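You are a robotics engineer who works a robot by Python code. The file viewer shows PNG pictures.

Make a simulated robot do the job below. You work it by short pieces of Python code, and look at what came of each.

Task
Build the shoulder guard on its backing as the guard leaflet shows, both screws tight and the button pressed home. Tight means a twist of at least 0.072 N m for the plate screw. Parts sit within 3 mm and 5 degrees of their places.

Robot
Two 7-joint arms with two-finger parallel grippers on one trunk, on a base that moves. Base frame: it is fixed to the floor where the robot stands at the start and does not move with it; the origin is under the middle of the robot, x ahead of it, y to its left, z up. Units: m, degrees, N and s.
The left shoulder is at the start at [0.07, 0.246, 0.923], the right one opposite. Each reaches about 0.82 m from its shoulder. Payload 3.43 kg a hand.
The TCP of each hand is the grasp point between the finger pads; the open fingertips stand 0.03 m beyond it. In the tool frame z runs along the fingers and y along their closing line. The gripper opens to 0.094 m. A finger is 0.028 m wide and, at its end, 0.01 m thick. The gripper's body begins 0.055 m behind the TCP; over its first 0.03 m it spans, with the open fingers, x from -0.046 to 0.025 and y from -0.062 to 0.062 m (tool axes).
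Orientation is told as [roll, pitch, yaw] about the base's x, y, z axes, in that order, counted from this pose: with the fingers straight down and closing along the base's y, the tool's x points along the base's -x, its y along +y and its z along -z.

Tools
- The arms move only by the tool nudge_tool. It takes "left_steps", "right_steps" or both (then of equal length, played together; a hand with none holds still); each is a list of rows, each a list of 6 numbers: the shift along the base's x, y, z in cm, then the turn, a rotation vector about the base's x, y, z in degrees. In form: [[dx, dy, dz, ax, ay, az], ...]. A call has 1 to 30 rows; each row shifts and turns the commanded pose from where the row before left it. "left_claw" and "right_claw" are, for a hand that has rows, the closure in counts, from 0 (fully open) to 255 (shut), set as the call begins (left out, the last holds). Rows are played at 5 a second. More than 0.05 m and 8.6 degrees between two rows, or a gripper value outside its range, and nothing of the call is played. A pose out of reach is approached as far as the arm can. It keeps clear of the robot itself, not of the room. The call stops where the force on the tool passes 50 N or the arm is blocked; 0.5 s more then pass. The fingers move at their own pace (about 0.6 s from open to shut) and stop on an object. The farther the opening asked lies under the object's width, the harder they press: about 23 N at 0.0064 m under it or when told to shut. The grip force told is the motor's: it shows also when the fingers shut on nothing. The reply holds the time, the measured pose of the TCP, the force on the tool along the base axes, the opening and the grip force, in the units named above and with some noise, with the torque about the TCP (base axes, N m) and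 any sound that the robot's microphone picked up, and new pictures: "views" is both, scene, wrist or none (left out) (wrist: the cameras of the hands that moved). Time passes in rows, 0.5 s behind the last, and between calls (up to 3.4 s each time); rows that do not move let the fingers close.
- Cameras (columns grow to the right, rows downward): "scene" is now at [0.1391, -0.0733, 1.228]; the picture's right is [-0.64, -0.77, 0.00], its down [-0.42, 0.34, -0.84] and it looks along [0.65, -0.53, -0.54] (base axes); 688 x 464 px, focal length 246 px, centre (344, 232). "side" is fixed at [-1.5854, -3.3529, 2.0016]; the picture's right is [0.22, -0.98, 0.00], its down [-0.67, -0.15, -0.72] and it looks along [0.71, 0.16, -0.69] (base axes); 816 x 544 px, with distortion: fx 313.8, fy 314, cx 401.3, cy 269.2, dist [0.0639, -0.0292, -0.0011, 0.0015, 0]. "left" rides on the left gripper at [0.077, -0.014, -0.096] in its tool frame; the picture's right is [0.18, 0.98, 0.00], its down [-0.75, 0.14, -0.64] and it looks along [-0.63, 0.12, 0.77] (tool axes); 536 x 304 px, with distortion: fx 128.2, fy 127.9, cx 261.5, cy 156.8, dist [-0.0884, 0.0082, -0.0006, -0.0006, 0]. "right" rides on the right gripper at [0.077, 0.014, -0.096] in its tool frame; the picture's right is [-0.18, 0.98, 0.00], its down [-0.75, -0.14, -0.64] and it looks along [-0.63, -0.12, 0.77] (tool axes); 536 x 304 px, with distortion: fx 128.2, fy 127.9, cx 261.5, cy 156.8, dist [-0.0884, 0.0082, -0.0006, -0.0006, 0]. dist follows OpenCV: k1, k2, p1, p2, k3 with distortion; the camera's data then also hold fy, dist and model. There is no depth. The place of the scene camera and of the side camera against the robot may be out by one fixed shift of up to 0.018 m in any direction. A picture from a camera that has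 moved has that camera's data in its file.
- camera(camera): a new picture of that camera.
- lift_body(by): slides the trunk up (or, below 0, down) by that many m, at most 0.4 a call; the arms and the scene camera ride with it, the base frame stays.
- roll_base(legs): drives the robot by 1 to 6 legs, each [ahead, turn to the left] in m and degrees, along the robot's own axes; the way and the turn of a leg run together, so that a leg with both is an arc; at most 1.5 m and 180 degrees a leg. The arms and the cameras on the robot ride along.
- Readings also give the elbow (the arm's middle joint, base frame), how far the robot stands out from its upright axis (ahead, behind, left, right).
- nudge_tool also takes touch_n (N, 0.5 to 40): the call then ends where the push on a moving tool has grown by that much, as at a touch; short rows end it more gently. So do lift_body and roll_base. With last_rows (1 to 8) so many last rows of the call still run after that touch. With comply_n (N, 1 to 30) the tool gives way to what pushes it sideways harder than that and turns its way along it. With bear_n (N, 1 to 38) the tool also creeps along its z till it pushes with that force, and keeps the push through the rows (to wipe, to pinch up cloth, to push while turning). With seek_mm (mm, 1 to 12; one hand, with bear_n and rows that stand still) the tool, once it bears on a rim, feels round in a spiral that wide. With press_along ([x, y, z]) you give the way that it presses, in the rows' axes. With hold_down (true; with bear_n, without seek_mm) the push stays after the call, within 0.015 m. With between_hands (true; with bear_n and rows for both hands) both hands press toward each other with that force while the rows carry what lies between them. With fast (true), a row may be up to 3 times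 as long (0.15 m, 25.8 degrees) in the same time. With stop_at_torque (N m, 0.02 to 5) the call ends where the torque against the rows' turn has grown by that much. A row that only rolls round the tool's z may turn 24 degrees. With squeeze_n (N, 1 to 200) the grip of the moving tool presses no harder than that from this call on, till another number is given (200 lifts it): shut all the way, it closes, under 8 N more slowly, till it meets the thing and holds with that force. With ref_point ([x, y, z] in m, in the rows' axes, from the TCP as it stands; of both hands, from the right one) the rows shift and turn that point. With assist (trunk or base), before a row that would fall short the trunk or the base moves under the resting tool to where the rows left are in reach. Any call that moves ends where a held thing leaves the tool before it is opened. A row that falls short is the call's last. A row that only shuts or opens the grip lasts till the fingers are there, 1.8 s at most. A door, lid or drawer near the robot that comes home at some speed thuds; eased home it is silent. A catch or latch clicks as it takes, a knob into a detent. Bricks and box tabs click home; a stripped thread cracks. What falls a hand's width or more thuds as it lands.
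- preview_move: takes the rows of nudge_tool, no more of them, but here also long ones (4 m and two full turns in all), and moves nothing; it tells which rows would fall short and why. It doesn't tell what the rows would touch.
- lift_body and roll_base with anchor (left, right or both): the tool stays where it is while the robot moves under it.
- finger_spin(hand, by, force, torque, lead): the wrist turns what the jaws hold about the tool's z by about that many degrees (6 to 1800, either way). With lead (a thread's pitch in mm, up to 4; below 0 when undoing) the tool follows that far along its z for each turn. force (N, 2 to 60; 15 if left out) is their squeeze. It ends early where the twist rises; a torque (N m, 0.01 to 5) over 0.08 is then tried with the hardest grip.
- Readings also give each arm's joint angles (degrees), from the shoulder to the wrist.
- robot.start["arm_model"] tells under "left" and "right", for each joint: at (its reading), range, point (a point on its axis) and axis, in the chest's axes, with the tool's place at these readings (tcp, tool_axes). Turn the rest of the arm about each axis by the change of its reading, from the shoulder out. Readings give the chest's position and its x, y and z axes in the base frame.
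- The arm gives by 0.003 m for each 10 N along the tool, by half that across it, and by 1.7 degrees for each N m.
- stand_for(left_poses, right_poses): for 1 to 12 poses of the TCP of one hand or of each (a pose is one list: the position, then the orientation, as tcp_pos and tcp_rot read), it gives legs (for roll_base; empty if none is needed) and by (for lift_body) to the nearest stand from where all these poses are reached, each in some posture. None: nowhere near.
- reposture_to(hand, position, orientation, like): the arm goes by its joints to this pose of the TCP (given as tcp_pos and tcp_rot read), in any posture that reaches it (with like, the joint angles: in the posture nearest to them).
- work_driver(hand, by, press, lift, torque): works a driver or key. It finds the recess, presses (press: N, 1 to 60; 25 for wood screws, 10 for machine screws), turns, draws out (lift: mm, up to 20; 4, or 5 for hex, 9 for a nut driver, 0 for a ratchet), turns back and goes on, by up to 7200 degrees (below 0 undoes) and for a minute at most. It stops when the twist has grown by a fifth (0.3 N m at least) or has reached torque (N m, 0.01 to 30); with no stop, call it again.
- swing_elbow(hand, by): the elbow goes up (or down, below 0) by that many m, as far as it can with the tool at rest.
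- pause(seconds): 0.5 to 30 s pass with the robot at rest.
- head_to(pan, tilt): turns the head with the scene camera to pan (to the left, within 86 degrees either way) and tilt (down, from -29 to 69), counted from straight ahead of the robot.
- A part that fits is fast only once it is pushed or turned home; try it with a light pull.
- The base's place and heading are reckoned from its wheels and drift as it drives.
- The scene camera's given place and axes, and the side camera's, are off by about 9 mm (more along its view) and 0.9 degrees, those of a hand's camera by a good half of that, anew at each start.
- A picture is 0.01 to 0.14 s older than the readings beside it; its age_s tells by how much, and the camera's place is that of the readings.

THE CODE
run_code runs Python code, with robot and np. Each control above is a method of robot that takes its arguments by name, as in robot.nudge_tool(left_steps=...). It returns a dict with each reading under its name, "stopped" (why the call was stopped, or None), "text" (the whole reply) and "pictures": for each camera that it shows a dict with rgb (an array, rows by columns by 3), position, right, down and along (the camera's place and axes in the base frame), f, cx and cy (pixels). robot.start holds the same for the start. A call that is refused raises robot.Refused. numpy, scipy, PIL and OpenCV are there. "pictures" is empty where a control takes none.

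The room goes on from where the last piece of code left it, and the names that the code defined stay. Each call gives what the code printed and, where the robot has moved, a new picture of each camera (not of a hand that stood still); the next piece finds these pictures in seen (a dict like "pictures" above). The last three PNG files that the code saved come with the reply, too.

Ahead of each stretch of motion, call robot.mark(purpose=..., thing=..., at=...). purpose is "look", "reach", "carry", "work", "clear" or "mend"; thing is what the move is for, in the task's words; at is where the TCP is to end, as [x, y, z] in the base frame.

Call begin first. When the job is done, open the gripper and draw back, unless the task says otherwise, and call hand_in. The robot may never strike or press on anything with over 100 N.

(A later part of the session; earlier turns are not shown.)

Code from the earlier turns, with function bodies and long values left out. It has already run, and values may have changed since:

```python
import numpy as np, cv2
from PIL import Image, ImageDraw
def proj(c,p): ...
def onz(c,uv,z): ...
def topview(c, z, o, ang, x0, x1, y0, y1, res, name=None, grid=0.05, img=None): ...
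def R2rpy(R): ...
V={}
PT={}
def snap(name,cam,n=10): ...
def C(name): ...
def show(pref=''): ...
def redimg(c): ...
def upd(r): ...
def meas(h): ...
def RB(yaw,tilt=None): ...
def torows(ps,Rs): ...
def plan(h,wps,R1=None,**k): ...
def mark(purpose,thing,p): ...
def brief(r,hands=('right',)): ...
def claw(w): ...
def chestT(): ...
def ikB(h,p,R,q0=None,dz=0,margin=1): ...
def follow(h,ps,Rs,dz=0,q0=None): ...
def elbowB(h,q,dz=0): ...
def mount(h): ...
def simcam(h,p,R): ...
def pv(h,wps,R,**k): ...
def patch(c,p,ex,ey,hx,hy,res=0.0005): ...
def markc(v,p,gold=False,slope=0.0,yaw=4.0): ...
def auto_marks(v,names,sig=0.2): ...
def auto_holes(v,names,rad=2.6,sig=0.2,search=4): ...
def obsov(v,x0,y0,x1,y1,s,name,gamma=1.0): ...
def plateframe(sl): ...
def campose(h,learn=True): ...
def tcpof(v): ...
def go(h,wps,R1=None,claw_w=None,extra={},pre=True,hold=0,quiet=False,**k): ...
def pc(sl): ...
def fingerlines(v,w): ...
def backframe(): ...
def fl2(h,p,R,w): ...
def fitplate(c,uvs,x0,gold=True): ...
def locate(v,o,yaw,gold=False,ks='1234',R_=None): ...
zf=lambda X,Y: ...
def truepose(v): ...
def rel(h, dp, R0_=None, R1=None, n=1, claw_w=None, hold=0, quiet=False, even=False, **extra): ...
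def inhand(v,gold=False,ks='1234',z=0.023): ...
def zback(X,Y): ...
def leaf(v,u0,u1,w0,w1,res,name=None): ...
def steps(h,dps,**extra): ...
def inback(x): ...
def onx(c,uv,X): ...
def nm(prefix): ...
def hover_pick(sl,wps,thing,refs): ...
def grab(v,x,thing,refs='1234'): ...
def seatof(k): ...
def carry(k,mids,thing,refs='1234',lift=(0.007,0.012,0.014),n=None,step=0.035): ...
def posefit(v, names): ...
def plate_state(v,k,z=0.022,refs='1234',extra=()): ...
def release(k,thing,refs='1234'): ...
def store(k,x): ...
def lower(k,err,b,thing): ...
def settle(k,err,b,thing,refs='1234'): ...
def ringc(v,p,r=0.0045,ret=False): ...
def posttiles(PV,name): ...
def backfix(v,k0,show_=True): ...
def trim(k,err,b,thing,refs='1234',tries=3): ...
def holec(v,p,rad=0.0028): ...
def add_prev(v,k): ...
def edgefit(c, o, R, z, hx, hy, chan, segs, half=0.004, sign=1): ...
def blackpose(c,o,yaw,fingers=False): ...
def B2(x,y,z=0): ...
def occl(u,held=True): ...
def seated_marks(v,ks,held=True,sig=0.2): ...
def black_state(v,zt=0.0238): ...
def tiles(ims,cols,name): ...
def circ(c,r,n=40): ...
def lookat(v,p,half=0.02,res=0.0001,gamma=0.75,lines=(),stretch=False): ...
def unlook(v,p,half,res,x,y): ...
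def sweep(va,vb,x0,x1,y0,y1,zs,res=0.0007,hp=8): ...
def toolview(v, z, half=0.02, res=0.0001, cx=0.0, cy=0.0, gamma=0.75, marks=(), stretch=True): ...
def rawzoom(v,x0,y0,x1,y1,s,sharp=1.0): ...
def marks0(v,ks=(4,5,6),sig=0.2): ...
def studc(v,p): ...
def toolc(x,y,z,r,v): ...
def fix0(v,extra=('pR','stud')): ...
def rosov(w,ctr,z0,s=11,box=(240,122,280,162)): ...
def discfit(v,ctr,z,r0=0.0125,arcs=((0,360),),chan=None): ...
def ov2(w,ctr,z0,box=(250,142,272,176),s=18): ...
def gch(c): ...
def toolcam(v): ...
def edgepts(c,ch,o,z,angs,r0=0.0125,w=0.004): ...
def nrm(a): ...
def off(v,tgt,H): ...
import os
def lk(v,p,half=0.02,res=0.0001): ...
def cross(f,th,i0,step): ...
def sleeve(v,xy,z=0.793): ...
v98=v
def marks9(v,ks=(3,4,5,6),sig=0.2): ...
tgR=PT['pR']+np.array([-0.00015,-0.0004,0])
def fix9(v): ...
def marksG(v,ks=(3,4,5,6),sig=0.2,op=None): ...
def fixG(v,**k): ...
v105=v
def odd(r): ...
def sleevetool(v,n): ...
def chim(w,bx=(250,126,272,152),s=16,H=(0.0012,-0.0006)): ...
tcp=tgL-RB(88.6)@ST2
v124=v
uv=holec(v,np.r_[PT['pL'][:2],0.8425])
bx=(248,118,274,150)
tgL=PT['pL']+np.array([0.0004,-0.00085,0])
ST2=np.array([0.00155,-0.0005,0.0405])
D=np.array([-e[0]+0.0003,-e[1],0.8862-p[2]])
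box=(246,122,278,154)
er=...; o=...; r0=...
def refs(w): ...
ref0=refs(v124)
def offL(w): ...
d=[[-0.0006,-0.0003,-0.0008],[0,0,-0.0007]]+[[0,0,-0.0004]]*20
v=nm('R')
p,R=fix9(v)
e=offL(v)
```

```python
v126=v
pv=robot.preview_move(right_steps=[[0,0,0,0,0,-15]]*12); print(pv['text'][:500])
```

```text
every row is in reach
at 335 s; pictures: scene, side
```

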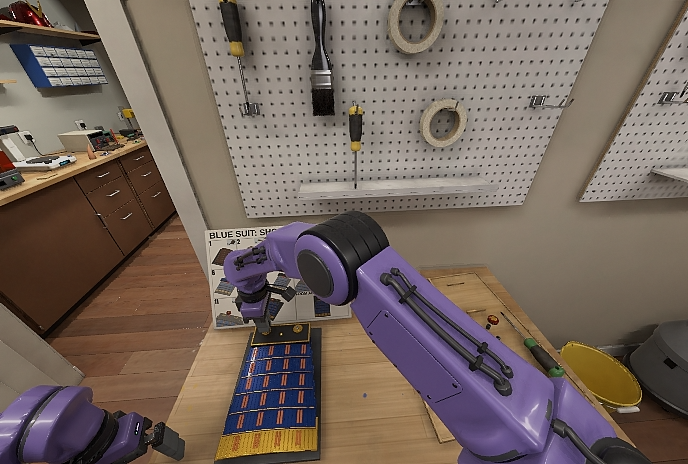

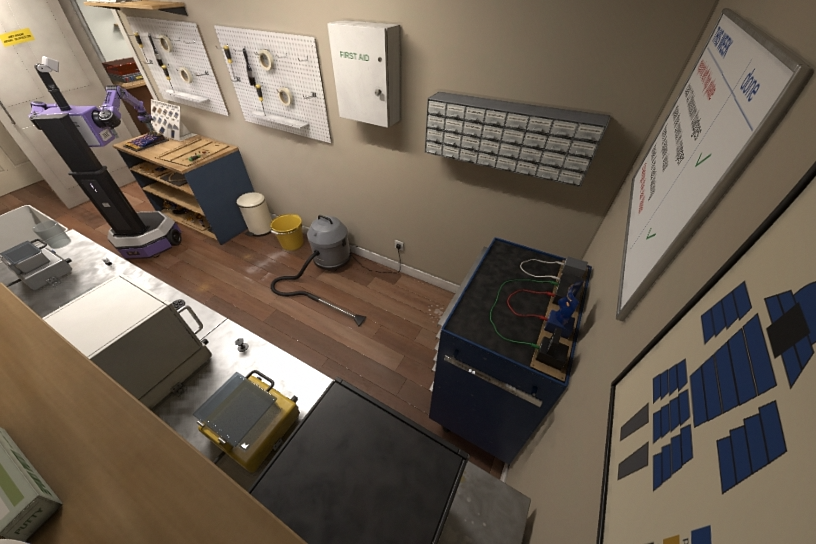

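```python
mark('work','second screw, start the thread',[0.9645,-0.1335,0.876])
r=steps('right',[[0,0,0],[0,0,0]]+[[0,0,0,0,0,-15]]*12+[[0,0,0]],bear_n=3.0)
print(odd(r))
v=nm('R'); snap(v,'right',16); p,R=tcpof(v); print(v,np.round(p,4),np.round(R2rpy(R),2)); v127=v
try:
    p,R=fixG(v); print(np.round(p,4)); e=off(v,tgL,ST2)
except Exception as ex: print(ex)
tiles([rosov(v,tgL,0.8377,s=14,box=box),rawzoom(v,*box,14),rawzoom(v105,*box,14)],3,'a.png')
```

```text
right p [ 0.9646 -0.1338  0.8783] rpy [ -0.2   0.  -91.4] F [0.  0.6 2.9] T [ 0.    0.   -0.01] open 0.0075 grip 23.6 q [116.0, -23.0, -18.4, 64.5, 50.4, -66.9, 137.0]
t 338.4 chest [0.2519, -0.4304, 1.1371] stopped: None
right joints allow a turn about the tool's z of: [0.0, -360.0]
  cam-tcp [ 0.9656 -0.1346  0.8777] [ -0.03  -0.15 -91.56]
['clock: 338.4', "right joints allow a turn about the tool's z of: [0.0, -360.0]"]
R127 [ 0.9656 -0.1346  0.8777] [ -0.03  -0.15 -91.56]
R127 fit 7 rms 0.58 [-0.59 -1.11 -0.16] [-0.02 -0.01  0.05]
[ 0.9651 -0.1357  0.8776]
held - target mm [-0.78  0.49 -2.7 ] rpy [ -0.03  -0.17 -91.51]
at 338 s; pictures: scene, right, side, a.png
```

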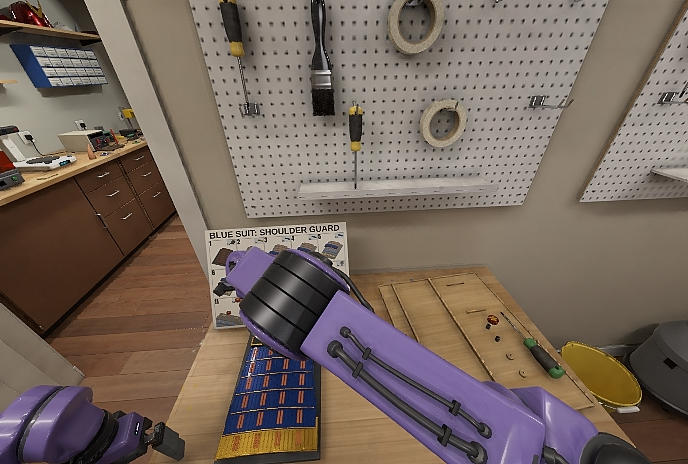

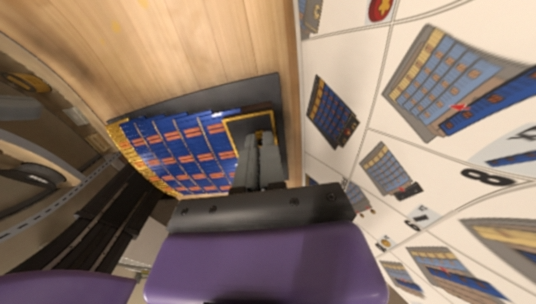

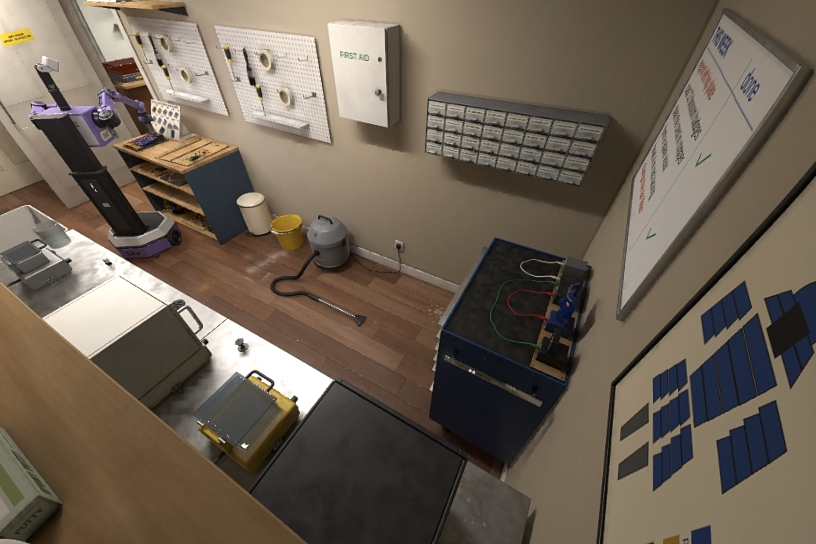

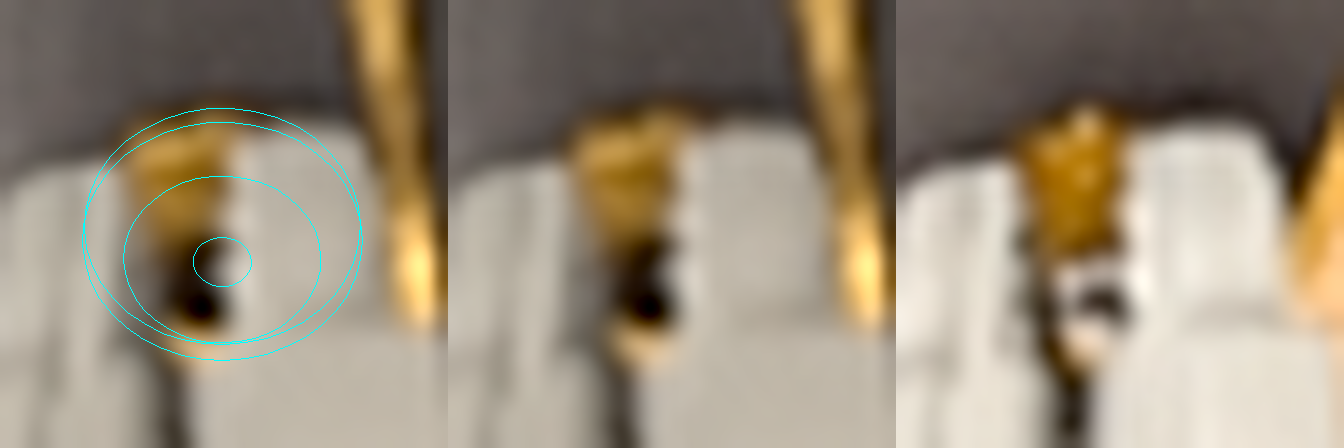

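```python
r=steps('right',[[0,0,0.0009],[0,0,0.0009]])
mark('work','second screw, run it down and tighten',[0.965,-0.135,0.8737])
r=robot.finger_spin(hand='right',by=1800,force=24,torque=0.105,lead=0.7); brief(r,('right',))
print(odd(r))
v=nm('R'); snap(v,'right',16); p,R=tcpof(v); print(v,np.round(p,4),np.round(R2rpy(R),2)); v128=v
try:
    p,R=fixG(v); print(np.round(p,4)); e=off(v,tgL,ST2)
except Exception as ex: print(ex)
tiles([rosov(v,tgL,0.8377,s=14,box=box),rawzoom(v,*box,14),rawzoom('R109',*box,14)],3,'a.png')
```

```text
right p [ 0.9646 -0.1338  0.8783] rpy [ -0.1   0.1 -91.2] F [ 0.5 -0.2 -1.1] T [-0.04 -0.02 -0.02] open 0.0075 grip 23.7 q [116.4, -21.8, -16.4, 64.6, 47.6, -66.0, 137.6]
t 339.3 chest [0.254, -0.4304, 1.1381] stopped: None
right joints allow a turn about the tool's z of: [0.0, -360.0]
  cam-tcp [ 0.9659 -0.1343  0.8779] [ -0.18  -0.14 -91.32]
right p [ 0.9647 -0.133   0.8761] rpy [  0.2   0.1 -71.7] F [-0.3 -0.8  0.9] T [0.01 0.   0.  ] open 0.0146 grip 0.0 q [117.5, -8.5, 3.6, 64.6, 17.4, -61.4, 130.7]
t 408.4 chest [0.2536, -0.4292, 1.1385] stopped: None
fingers rolled: 1060.0
strokes: 7
['clock: 408.4', 'fingers rolled: 1060.0', 'strokes: 7']
R128 [ 0.9652 -0.1331  0.8753] [  0.18  -0.07 -71.71]
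R128 fit 11 rms 0.71 [ 0.23 -0.31 -0.44] [-0.02 -0.01  0.03]
[ 0.9655 -0.1335  0.8749]
held - target mm [-0.74  2.6  -5.34] rpy [  0.18  -0.09 -71.68]
at 408 s; pictures: scene, right, side, a.png
```

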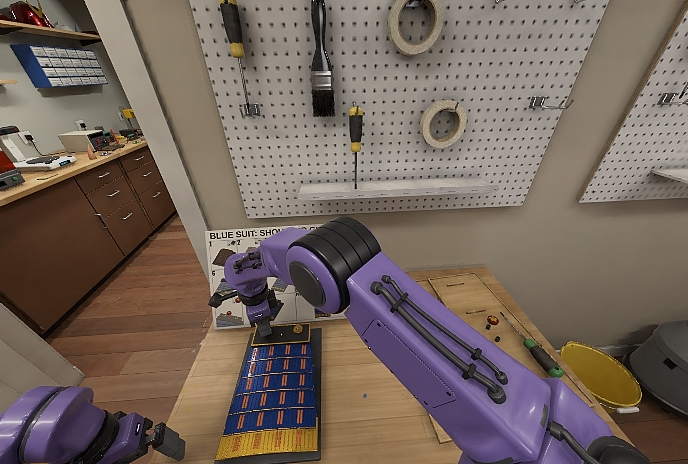

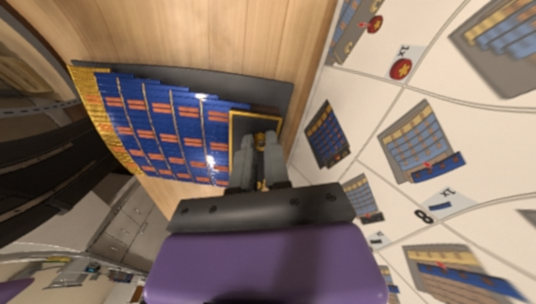

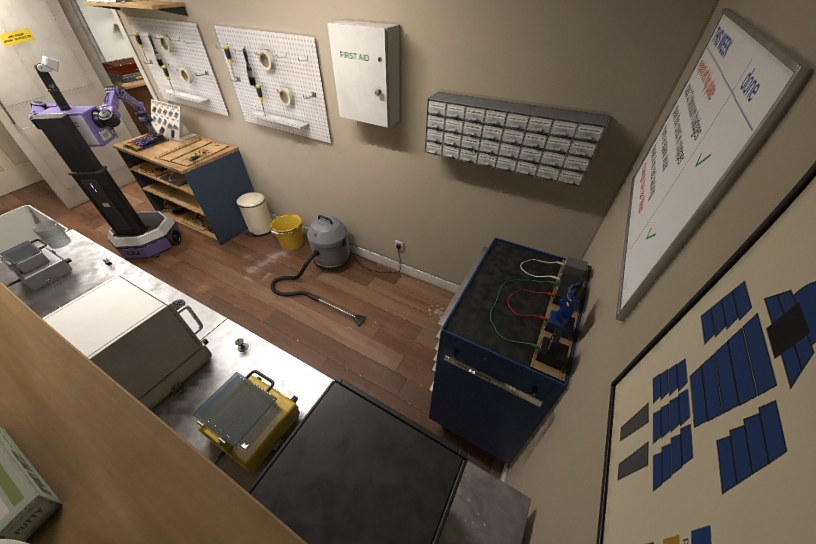

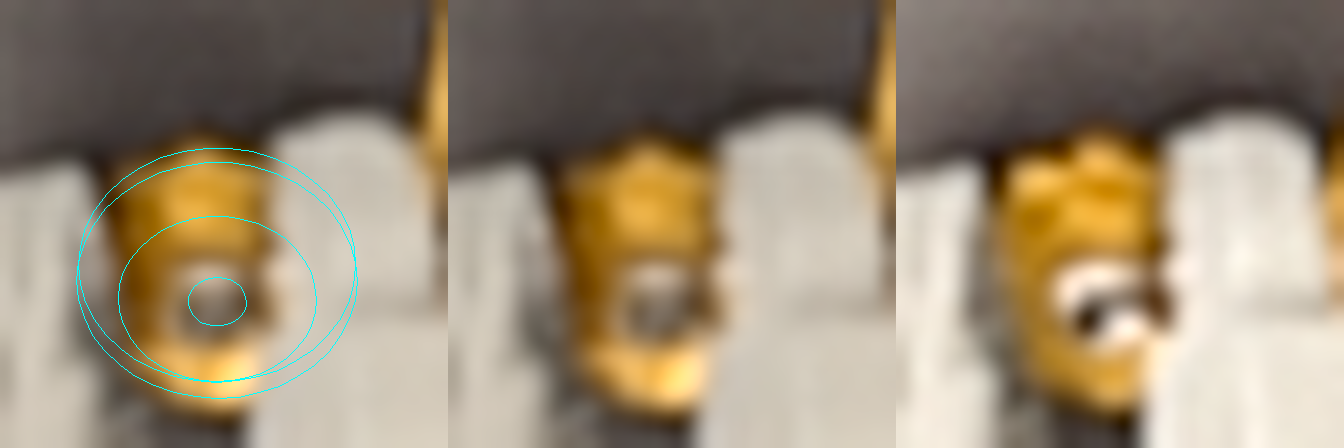

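```python
print(r['text']); print({k:r[k] for k in r if k not in ('text','pictures') and not k.startswith(('left','right_'))})
```

```text
clock: 408.4
left_tcp_pos: [0.6807, -0.1644, 0.8699]
left_tcp_rot: [-9.4, 3.4, 3.6]
left_wrist_force: [1.1, 0.1, -0.6]
left_mean force: [0.0, -0.28, -0.08]
left_ft_torque: [0.0, -0.03, 0.02]
left_opening: 0.0941
left_grasp_force: 0.0
left_joint angles: [98.1, 38.6, 67.2, 98.4, 81.1, 80.0, -162.1]
left_elbow: [0.43, 0.0497, 1.1641]
right_tcp_pos: [0.8907, -0.3938, 0.8761]
right_tcp_rot: [0.2, 0.1, -87.7]
right_wrist_force: [-0.5, -0.7, 0.9]
right_mean force: [0.14, -0.2, -0.1]
right_ft_torque: [0.01, 0.0, 0.0]
right_opening: 0.0146
right_grasp_force: 0.0
right_joint angles: [117.5, -8.5, 3.6, 64.6, 17.4, -61.4, 130.7]
right_elbow: [0.6362, -0.5207, 1.2442]
trunk travel left (down, up): [-0.718, 0.122]
robot x, y, heading: [0.2527, -0.432, 17.6]
stands out: [0.675, 0.272, 0.482, 0.309]
chest position: [0.2536, -0.4292, 1.1385]
chest axes: [[0.9527, 0.3041, -0.0001], [-0.3041, 0.9527, -0.0003], [0.0, 0.0004, 1.0]]
head pan, tilt: [-39.4, 32.7]
fingers rolled: 1060.0
strokes: 7
{'stopped': None, 'clock': 408.4, 'trunk travel left (down, up)': [-0.718, 0.122], 'robot x, y, heading': [0.2527, -0.432, 17.6], 'stands out': [0.675, 0.272, 0.482, 0.309], 'chest position': [0.2536, -0.4292, 1.1385], 'chest axes': [[0.9527, 0.3041, -0.0001], [-0.3041, 0.9527, -0.0003], [0.0, 0.0004, 1.0]], 'head pan, tilt': [-39.4, 32.7], 'fingers rolled': 1060.0, 'strokes': 7}
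at 408 s; pictures: none, as the robot has not moved
```

```python
r=steps('right',[[0.0006,-0.0019,0]]+[[0,0,0,0,0,20]]*8)
v=nm('R'); snap(v,'right',16); p,R=fixG(v); print(v,np.round(p,4),np.round(R2rpy(R),2)); v129=v
e=off(v,tgL,np.array([0.0012,-0.0006,0.033])); print('refs',np.round(refs(v)*1e3,2),np.round(ref0*1e3,2))
tiles([rosov(v,tgL,0.8377,s=14,box=box),rawzoom(v,*box,14),rawzoom(v128,*box,14)],3,'a.png')
u=proj(C(v),PT['pR']).astype(int); b2=(u[0]-22,u[1]-22,u[0]+22,u[1]+22); rawzoom(v,*b2,11).save('b.png')
```

```text
right p [ 0.9651 -0.1342  0.8753] rpy [ 0.3  0.2 88.2] F [-0.1 -0.1 -0.2] T [-0.01  0.01  0.02] open 0.0146 grip 0.0 q [111.1, 10.6, 32.9, 64.3, -21.9, -69.3, -7.6]
t 410.8 chest [0.2534, -0.4303, 1.1409] stopped: None
right joints allow a turn about the tool's z of: [210.0, -180.0]
  cam-tcp [ 0.9637 -0.136   0.8756] [ 0.37  0.26 88.4 ]
R129 fit 9 rms 0.28 [ 0.5   1.13 -1.3 ] [ 0.02 -0.09 -0.02]
R129 [ 0.9644 -0.1348  0.8743] [ 0.28  0.24 88.38]
held - target mm [-0.58 -1.41  1.55] rpy [ 0.28  0.24 88.38]
refs [-0.32 -0.27] [ 0.46 -0.31]
at 411 s; pictures: scene, right, side, a.png, b.png
```

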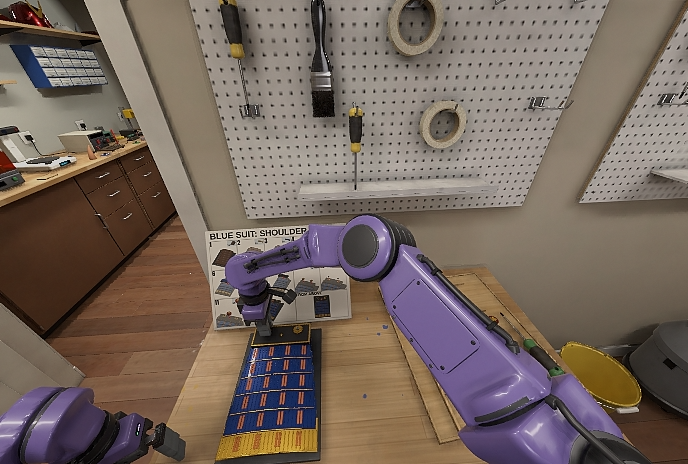

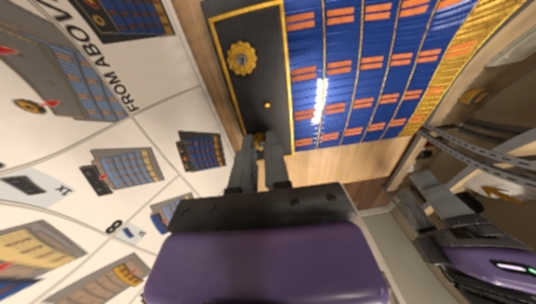

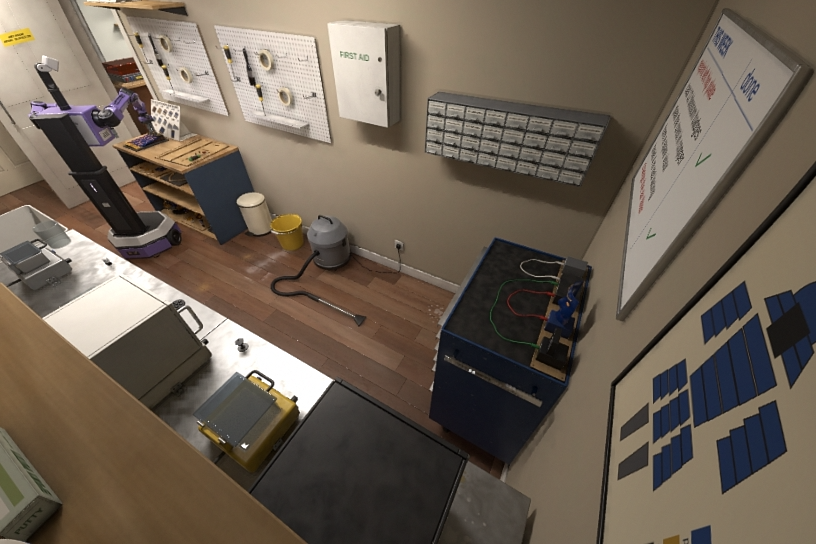

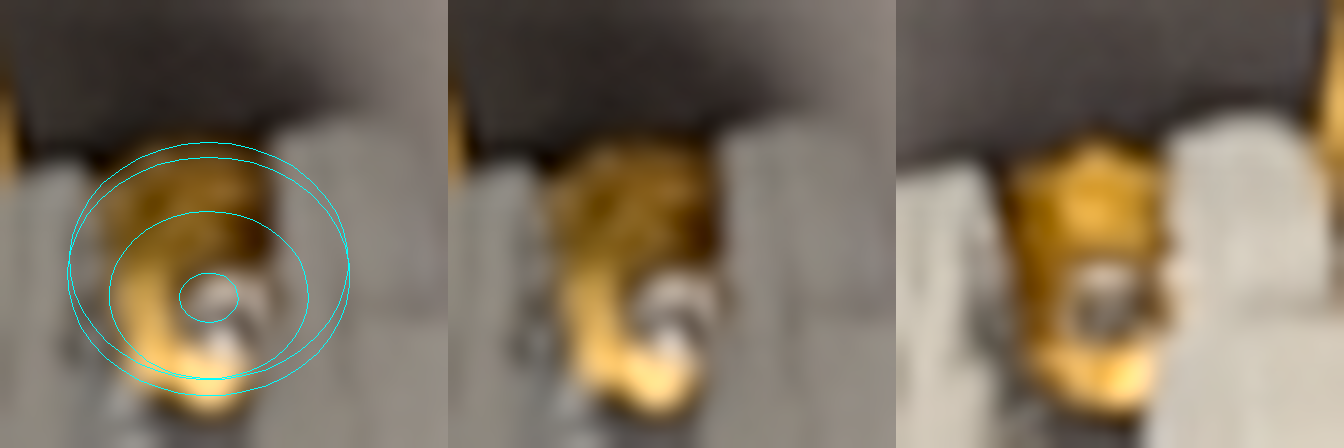

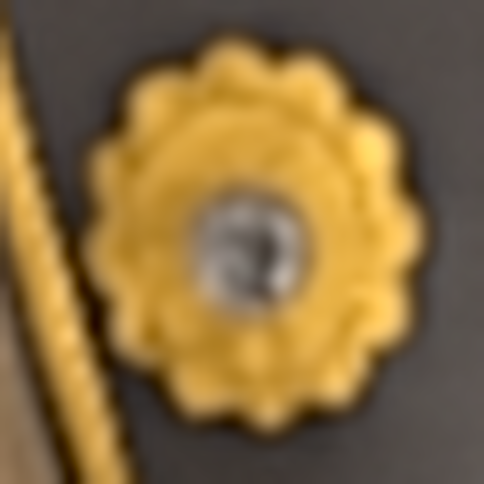

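```python
r=steps('right',[[-0.0004,0.0013,0]]+[[0,0,-0.0004]]*9,touch_n=1.5)
v=nm('R'); snap(v,'right',12); p,R=fixG(v); print(v,np.round(p,4),np.round(R2rpy(R),2)); a=rawzoom(v,*box,14); v130=v
r=steps('right',[[0,0,-0.0004]],claw_w=0)
v=nm('R'); snap(v,'right',12); p,R=fixG(v); print(v,np.round(p,4),np.round(R2rpy(R),2)); v131=v
tiles([a,rawzoom(v,*box,14),rawzoom('R110',*box,14)],3,'a.png')
```

```text
right p [ 0.9651 -0.1324  0.8747] rpy [ 0.2  0.2 88.2] F [ 0.3 -0.2 -0.1] T [0.03 0.02 0.02] open 0.0146 grip 0.0 q [110.8, 10.2, 32.9, 63.9, -21.8, -69.3, -7.4]
t 413.0 chest [0.2534, -0.4303, 1.1409] stopped: stopped in row 9 (right hand): the force on the tool changed by as much as was asked; the commanded pose now lies on the row's line, as far along as the tool got
right joints allow a turn about the tool's z of: [210.0, -180.0]
stopped in row 9 (right hand): the force on the tool changed by as much as was asked; the commanded pose now lies on the row's line, as far along as the tool got
  cam-tcp [ 0.9649 -0.1334  0.8739] [ 0.39  0.21 88.19]
R130 fit 10 rms 0.45 [-0.44  0.43 -0.79] [ 0.   -0.03  0.09]
R130 [ 0.9644 -0.133   0.8732] [ 0.37  0.21 88.28]
right p [ 0.9652 -0.1324  0.8748] rpy [ 0.2  0.2 88.2] F [ 0.2 -0.9  0.4] T [-0.03 -0.04  0.01] open 0.0078 grip 23.0 q [110.8, 10.2, 32.9, 63.8, -21.8, -69.3, -7.4]
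t 413.6 chest [0.2533, -0.4303, 1.1409] stopped: None
right joints allow a turn about the tool's z of: [210.0, -180.0]
  cam-tcp [ 0.965  -0.1334  0.874 ] [ 0.38  0.21 88.18]
R131 fit 10 rms 0.49 [-0.39  0.45 -0.74] [-0.01 -0.02  0.08]
R131 [ 0.9646 -0.1329  0.8733] [ 0.36  0.22 88.26]
at 414 s; pictures: scene, right, side, a.png
```

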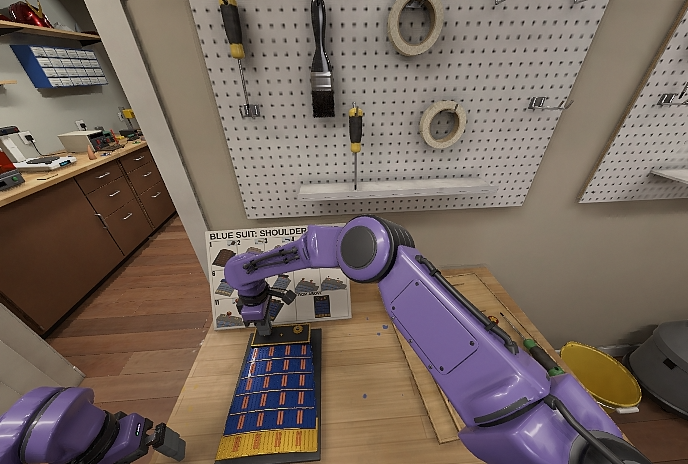

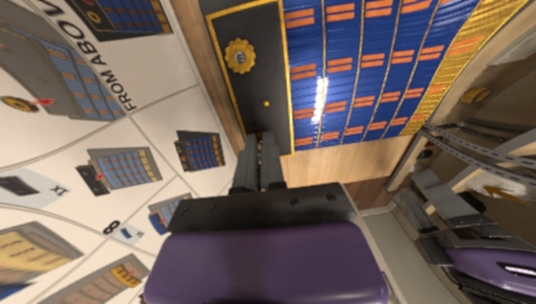

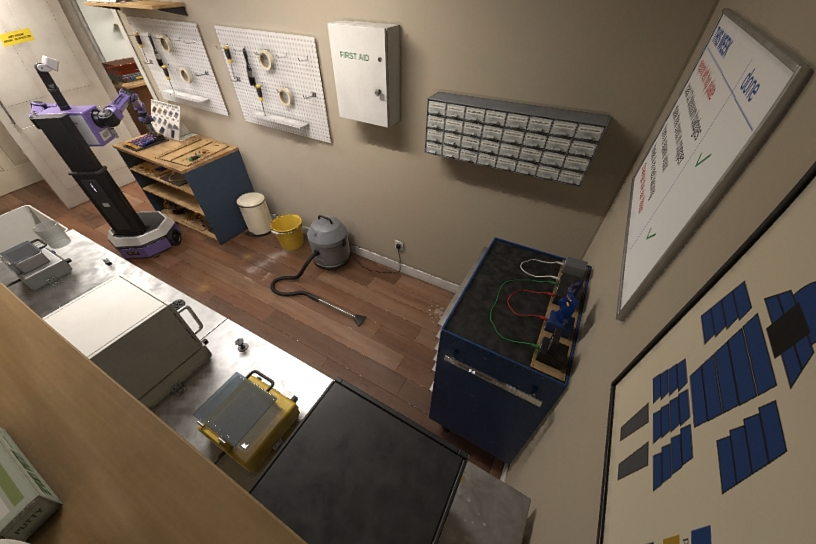

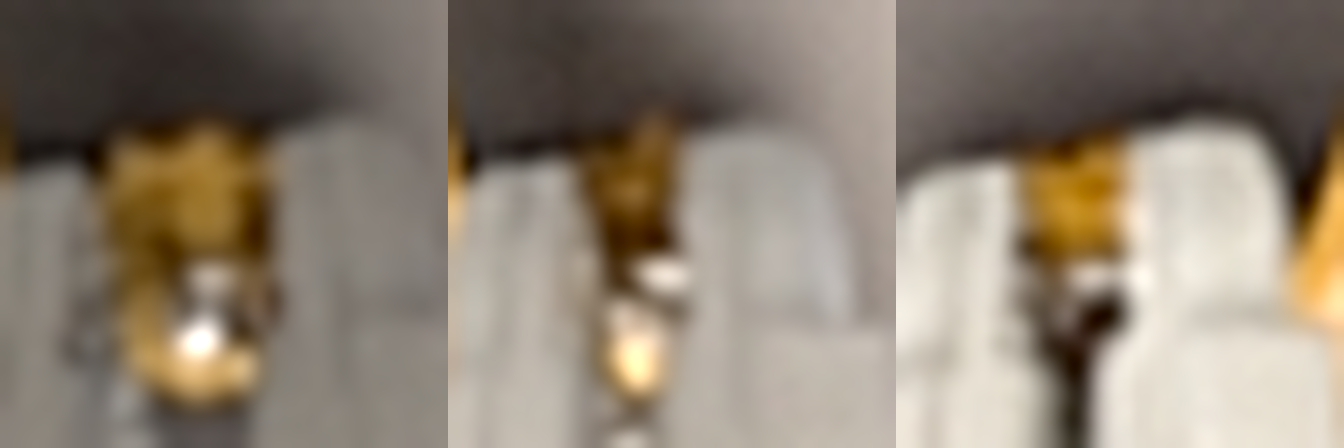

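```python
r=steps('right',[[0,0,0,0,0,-5]]*28,stop_at_torque=0.05)
print(odd(r)); print(r['right_ft_torque'])
v=nm('R'); snap(v,'right',12); p,R=fixG(v); print(np.round(p,4),np.round(R2rpy(R),2)); v132=v
tiles([rawzoom(v131,*box,14),rawzoom(v,*box,14)],2,'a.png')
```

```text
right p [ 0.965  -0.132   0.8747] rpy [  0.    0.1 -51.6] F [-0.6 -0.7  0. ] T [-0.07  0.04  0.05] open 0.0077 grip 23.2 q [116.9, -7.4, 5.0, 64.3, 15.2, -61.3, 111.6]
t 422.9 chest [0.2531, -0.4308, 1.1412] stopped: None
right joints allow a turn about the tool's z of: [70.0, -320.0]
  cam-tcp [ 0.966  -0.1331  0.8727] [  0.05   0.13 -51.59]
['clock: 422.9', "right joints allow a turn about the tool's z of: [70.0, -320.0]"]
[-0.06, 0.06, 0.05]
R132 fit 14 rms 0.56 [-0.49 -1.01 -0.2 ] [-0.1   0.04 -0.11]
[ 0.9653 -0.1343  0.8726] [ -0.04   0.07 -51.7 ]
at 423 s; pictures: scene, right, side, a.png
```

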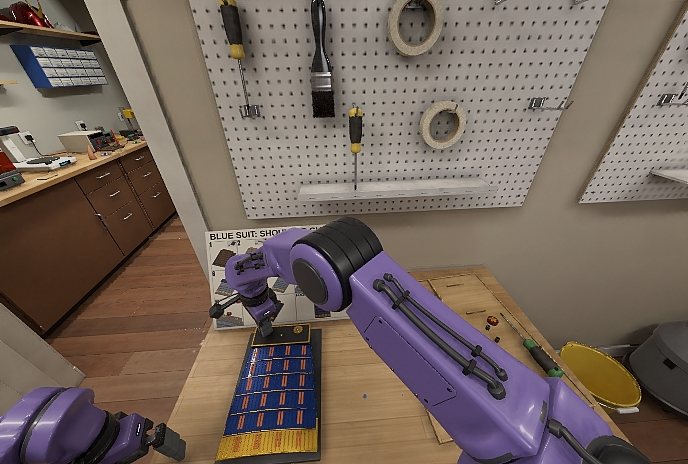

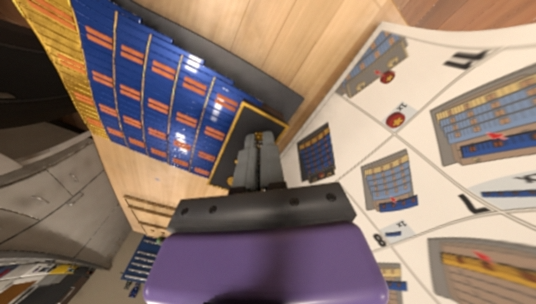

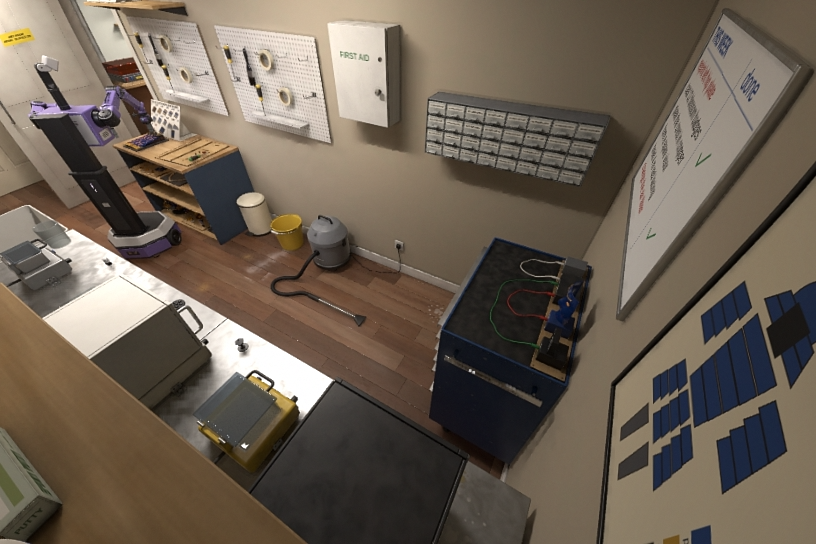

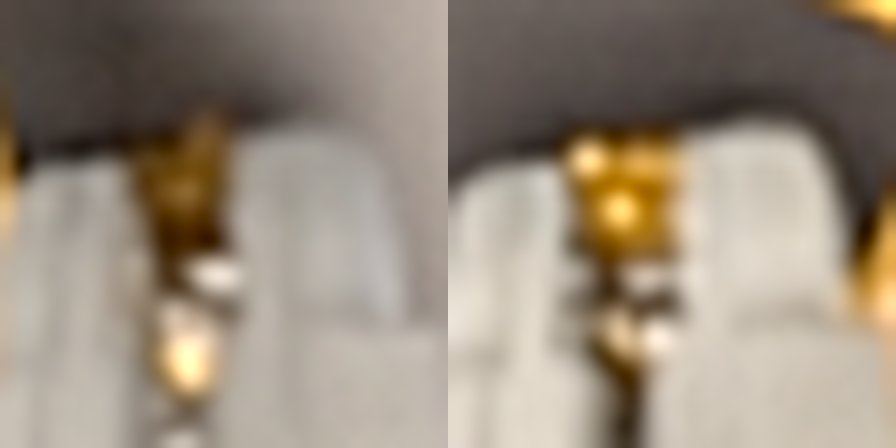

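```python
T=[]
for i in range(4):
    r=robot.nudge_tool(right_steps=[[0,0,0,0,0,-7.5]]*2); T.append(list(r['right_ft_torque'])+list(r['right_wrist_force'])+[r['right_opening'],r['right_tcp_rot'][2],r['clock']])
print(np.array(T)); brief(r,('right',))
```

```text
[[  -0.02     -0.01      0.       -1.        0.        0.9       0.0077  -82.4     423.7   ]
 [  -0.06      0.04      0.02     -0.4      -0.6       0.7       0.0077  -97.5     424.6   ]
 [   0.01      0.09      0.       -0.8      -0.3       0.7       0.0077 -112.6     425.5   ]
 [  -0.01      0.02      0.02     -0.5      -0.8       0.7       0.0079 -127.6     426.4   ]]
right p [ 0.9643 -0.1326  0.8742] rpy [   0.2    0.  -111.6] F [-0.3 -0.9  0.7] T [-0.02  0.02  0.02] open 0.0079 grip 22.8 q [116.9, -14.8, -5.5, 64.4, 31.0, -62.0, 164.2]
t 426.4 chest [0.2531, -0.4309, 1.1412] stopped: None
right joints allow a turn about the tool's z of: [10.0, -360.0]
at 426 s; pictures: scene, right, side
```

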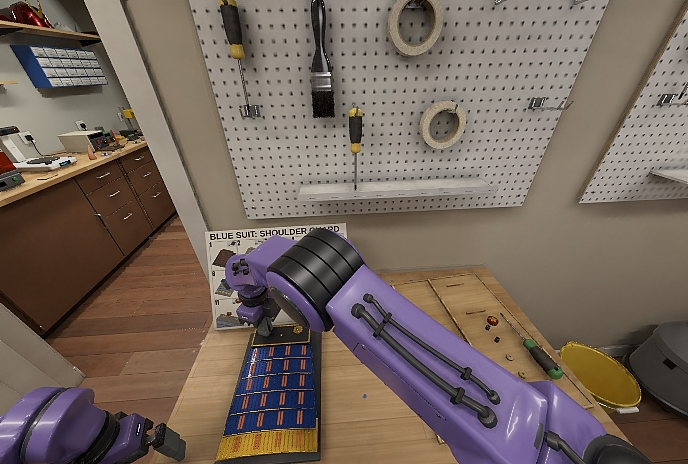

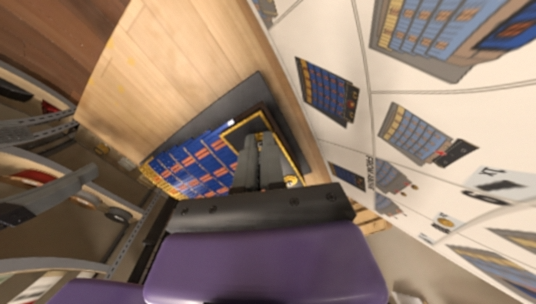

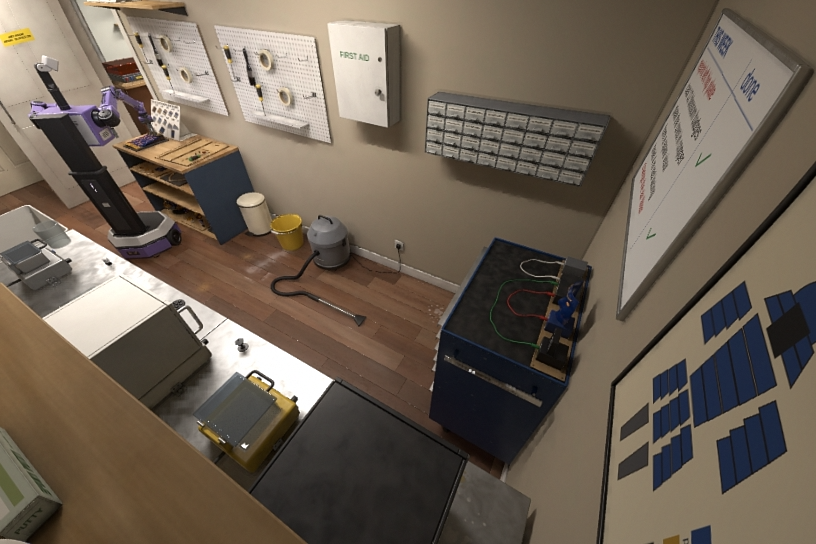

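```python
v=nm('R'); snap(v,'right',16); p,R=fixG(v); print(np.round(p,4),np.round(R2rpy(R),2)); v133=v
def chv(w,bx=(250,128,272,154),s=12,ctr=None):
    a=gch(V[w])[bx[1]:bx[3],bx[0]:bx[2]]; a=cv2.resize(a,None,fx=s,fy=s,interpolation=cv2.INTER_CUBIC)
    im=Image.fromarray((255*np.clip(a/230,0,1)).astype(np.uint8)).convert('RGB'); dr=ImageDraw.Draw(im)
    for y in range(0,bx[3]-bx[1],2): dr.line([(0,(y+.5)*s),(6,(y+.5)*s)],fill=(0,255,0)); dr.text((8,y*s),str(bx[1]+y),fill=(0,255,0))
    dr.text((100,4),w,fill=(255,0,0)); return im
L=['R107','R108','R109',v128,v129]
tiles([chv(w) for w in L]+[rawzoom(w,250,128,272,154,12,sharp=0.5) for w in L],5,'a.png')
for w in L:
    a=gch(V[w])[128:156,259:262].mean(1); print(w,np.round(a).astype(int))
```

```text
R133 fit 4 rms 0.31 [-0.03 -1.48 -1.2 ] [-0.03 -0.09  0.06]
[ 0.9643 -0.1351  0.8735] [   0.28    0.08 -111.71]
R107 [ 37  47  90 161 175 174 197 216 209 200 195 181 141  90  67  62  58  48  52  86 133 153 146 125  82  54  48  48]
R108 [ 42  55 102 159 178 182 198 216 214 202 189 168 114  63  52  58  65  65  77 121 164 166 155 133  88  58  51  55]
R109 [ 37  52  93 147 168 177 197 215 205 194 187 172 123  73  60  63  72  84 104 141 169 168 154 135  89  55  50  51]
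R128 [ 36  42  75 138 172 179 190 202 198 193 190 181 150 102  91  94  94 110 138 158 168 163 152 143  99  56  47  47]
R129 [ 67  82 117 181 205 210 217 216 218 220 214 209 190 147 102  80  76  84  98 118 134 141 139 131  88  48  40  40]
at 426 s; pictures: a.png
```

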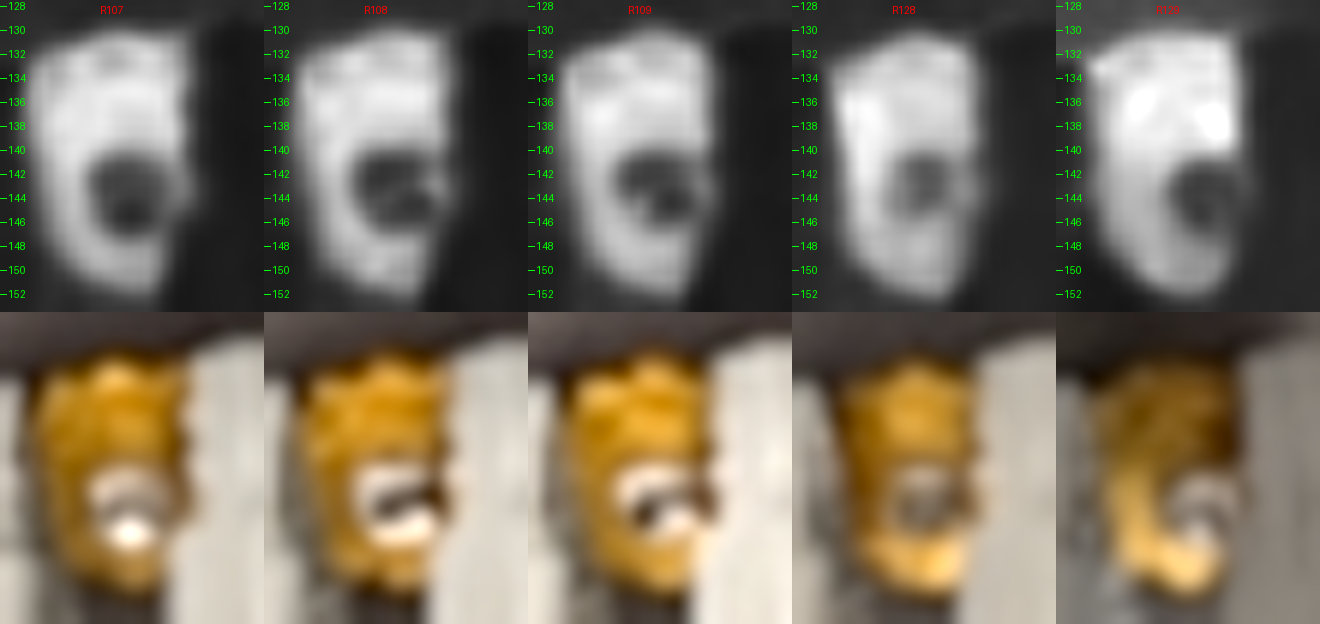

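```python
r=robot.finger_spin(hand='right',by=720,force=24,torque=0.105,lead=0.1); brief(r,('right',))
print(odd(r)); print({k:r[k] for k in r if k not in ('text','pictures') and not k.startswith(('left','right_','chest','trunk','stands','robot','head'))})
v=nm('R'); snap(v,'right',16); p,R=tcpof(v); print(v,np.round(p,4),np.round(R2rpy(R),2)); v134=v
try:
    p,R=fixG(v); print(np.round(p,4))
except Exception as ex: print(ex)
L=[v128,v129,v]
tiles([chv(w) for w in L]+[rawzoom(w,250,128,272,154,12,sharp=0.5) for w in L],3,'a.png')
for w in L:
    a=gch(V[w])[128:156,259:262].mean(1); print(w,np.round(a).astype(int))
```

```text
right p [ 0.9644 -0.1321  0.8742] rpy [-0.4 -0.8 68.6] F [ 0.5 -0.3 -0.1] T [-0.01 -0.01 -0.04] open 0.0148 grip 0.1 q [113.6, 6.9, 26.5, 65.3, -15.8, -64.6, 8.0]
t 488.2 chest [0.2539, -0.4305, 1.1401] stopped: None
fingers rolled: 720.0
strokes: 6
['clock: 488.2', 'fingers rolled: 720.0', 'strokes: 6']
{'stopped': None, 'clock': 488.2, 'fingers rolled': 720.0, 'strokes': 6}
R134 [ 0.9643 -0.1326  0.8732] [-0.34 -0.84 68.59]
R134 fit 7 rms 0.92 [-0.13  0.75 -1.47] [ 0.05 -0.02  0.  ]
[ 0.9642 -0.1318  0.8718]
R128 [ 36  42  75 138 172 179 190 202 198 193 190 181 150 102  91  94  94 110 138 158 168 163 152 143  99  56  47  47]
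R129 [ 67  82 117 181 205 210 217 216 218 220 214 209 190 147 102  80  76  84  98 118 134 141 139 131  88  48  40  40]
R134 [ 75 147 201 194 187 201 225 211 195 184 166 103  55  48  57  62  64  85 127 147 141 124  94  55  40  48  68  94]
at 488 s; pictures: scene, right, side, a.png
```

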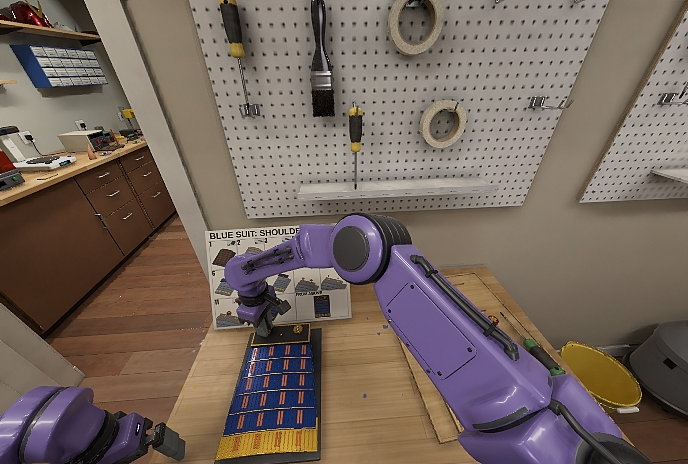

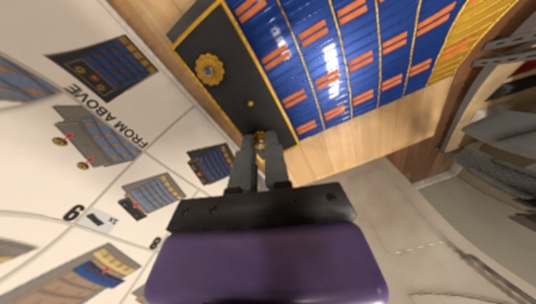

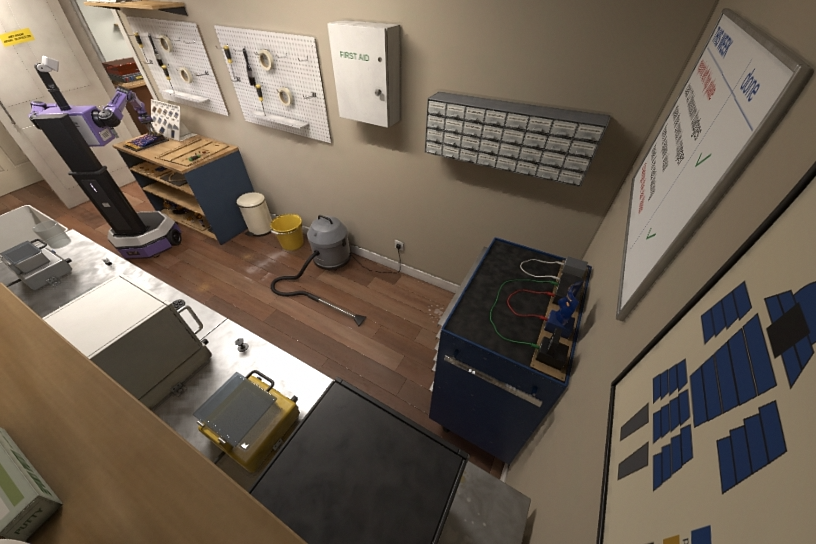

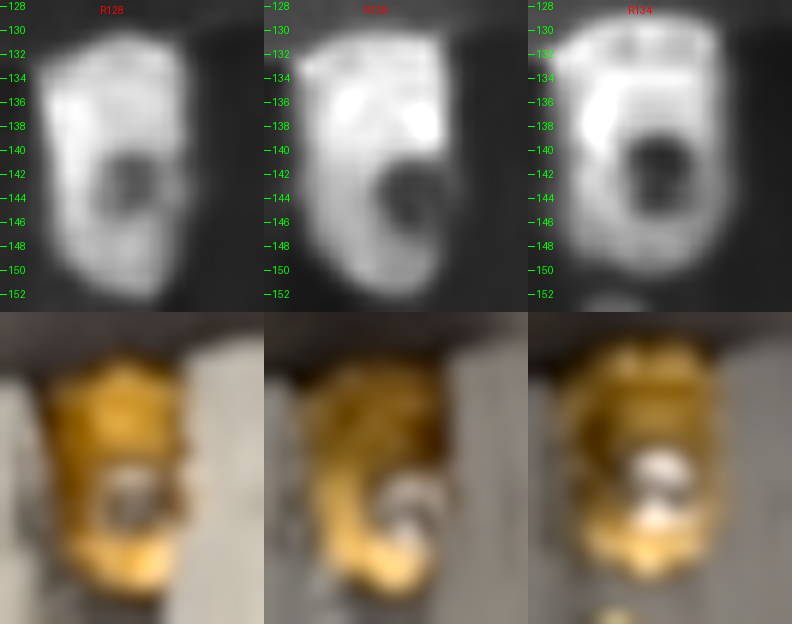

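```python
ims=[]
for w in ('R79','R81','R114','R115'):
    topview(C(w),0.801,np.array([0.89,-0.85]),0,-0.125,0.115,-0.04,0.04,0.00025,'t.png',0.02); ims.append(Image.open('t.png').convert('RGB').copy())
os.remove('t.png'); tiles(ims,4,'a.png')
```

```text
at 488 s; pictures: a.png
```

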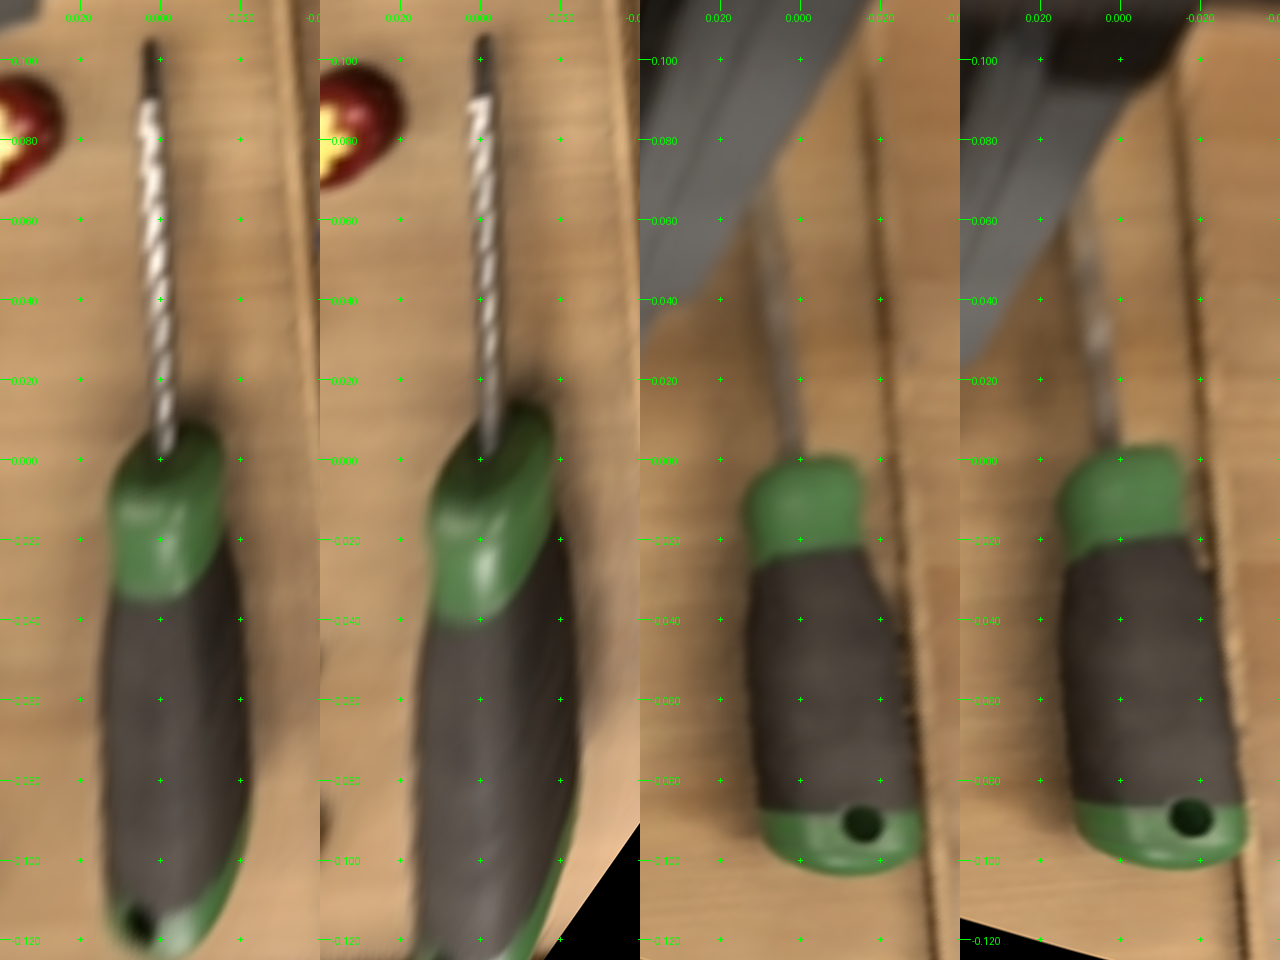

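```python
def axview(v,tip,d,s0=-0.22,s1=0.015,hw=0.026,res=0.00025,c=None):
    c=C(v) if c is None else c; w=c['position']-tip; w=w-(w@d)*d; w/=np.linalg.norm(w); n=np.cross(d,w)
    S=np.arange(s0,s1,res); N=np.arange(-hw,hw+1e-9,res); P=tip+S[None,:,None]*d+N[:,None,None]*n
    uv=proj(c,P.reshape(-1,3)).reshape(len(N),len(S),2).astype(np.float32)
    im=cv2.remap(c['rgbf'].astype(np.float32),uv[...,0],uv[...,1],cv2.INTER_CUBIC); return im,S,N,n
def axshow(views,tip,d,name,prof=None,**k):
    ims=[]
    for w in views:
        im,S,N,n=axview(w,tip,d,**k); I=Image.fromarray((255*np.clip(im/255,0,1)**0.7).astype(np.uint8)); dr=ImageDraw.Draw(I); res=S[1]-S[0]
        for s in np.arange(-0.22,0.011,0.01):
            x=(s-S[0])/res; dr.line([(x-2,len(N)//2),(x+2,len(N)//2)],fill=(255,0,0)); dr.line([(x,len(N)//2-2),(x,len(N)//2+2)],fill=(255,0,0))
            for rr in (-0.015,0.015): dr.point([(x,len(N)//2+rr/res)],fill=(0,255,255))
        dr.text((5,5),w,fill=(0,255,0)); ims.append(I)
    tiles(ims,1,name)
DT=np.array([0.9915,-0.8428,0.7935]); DD=np.array([0.2,0.0145,-0.011]); DD/=np.linalg.norm(DD)
axshow(['R78','R79','R81','R93','R94','R114','R115'],DT,DD,'a.png',hw=0.022)
```

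```text
at 488 s; pictures: a.png
```

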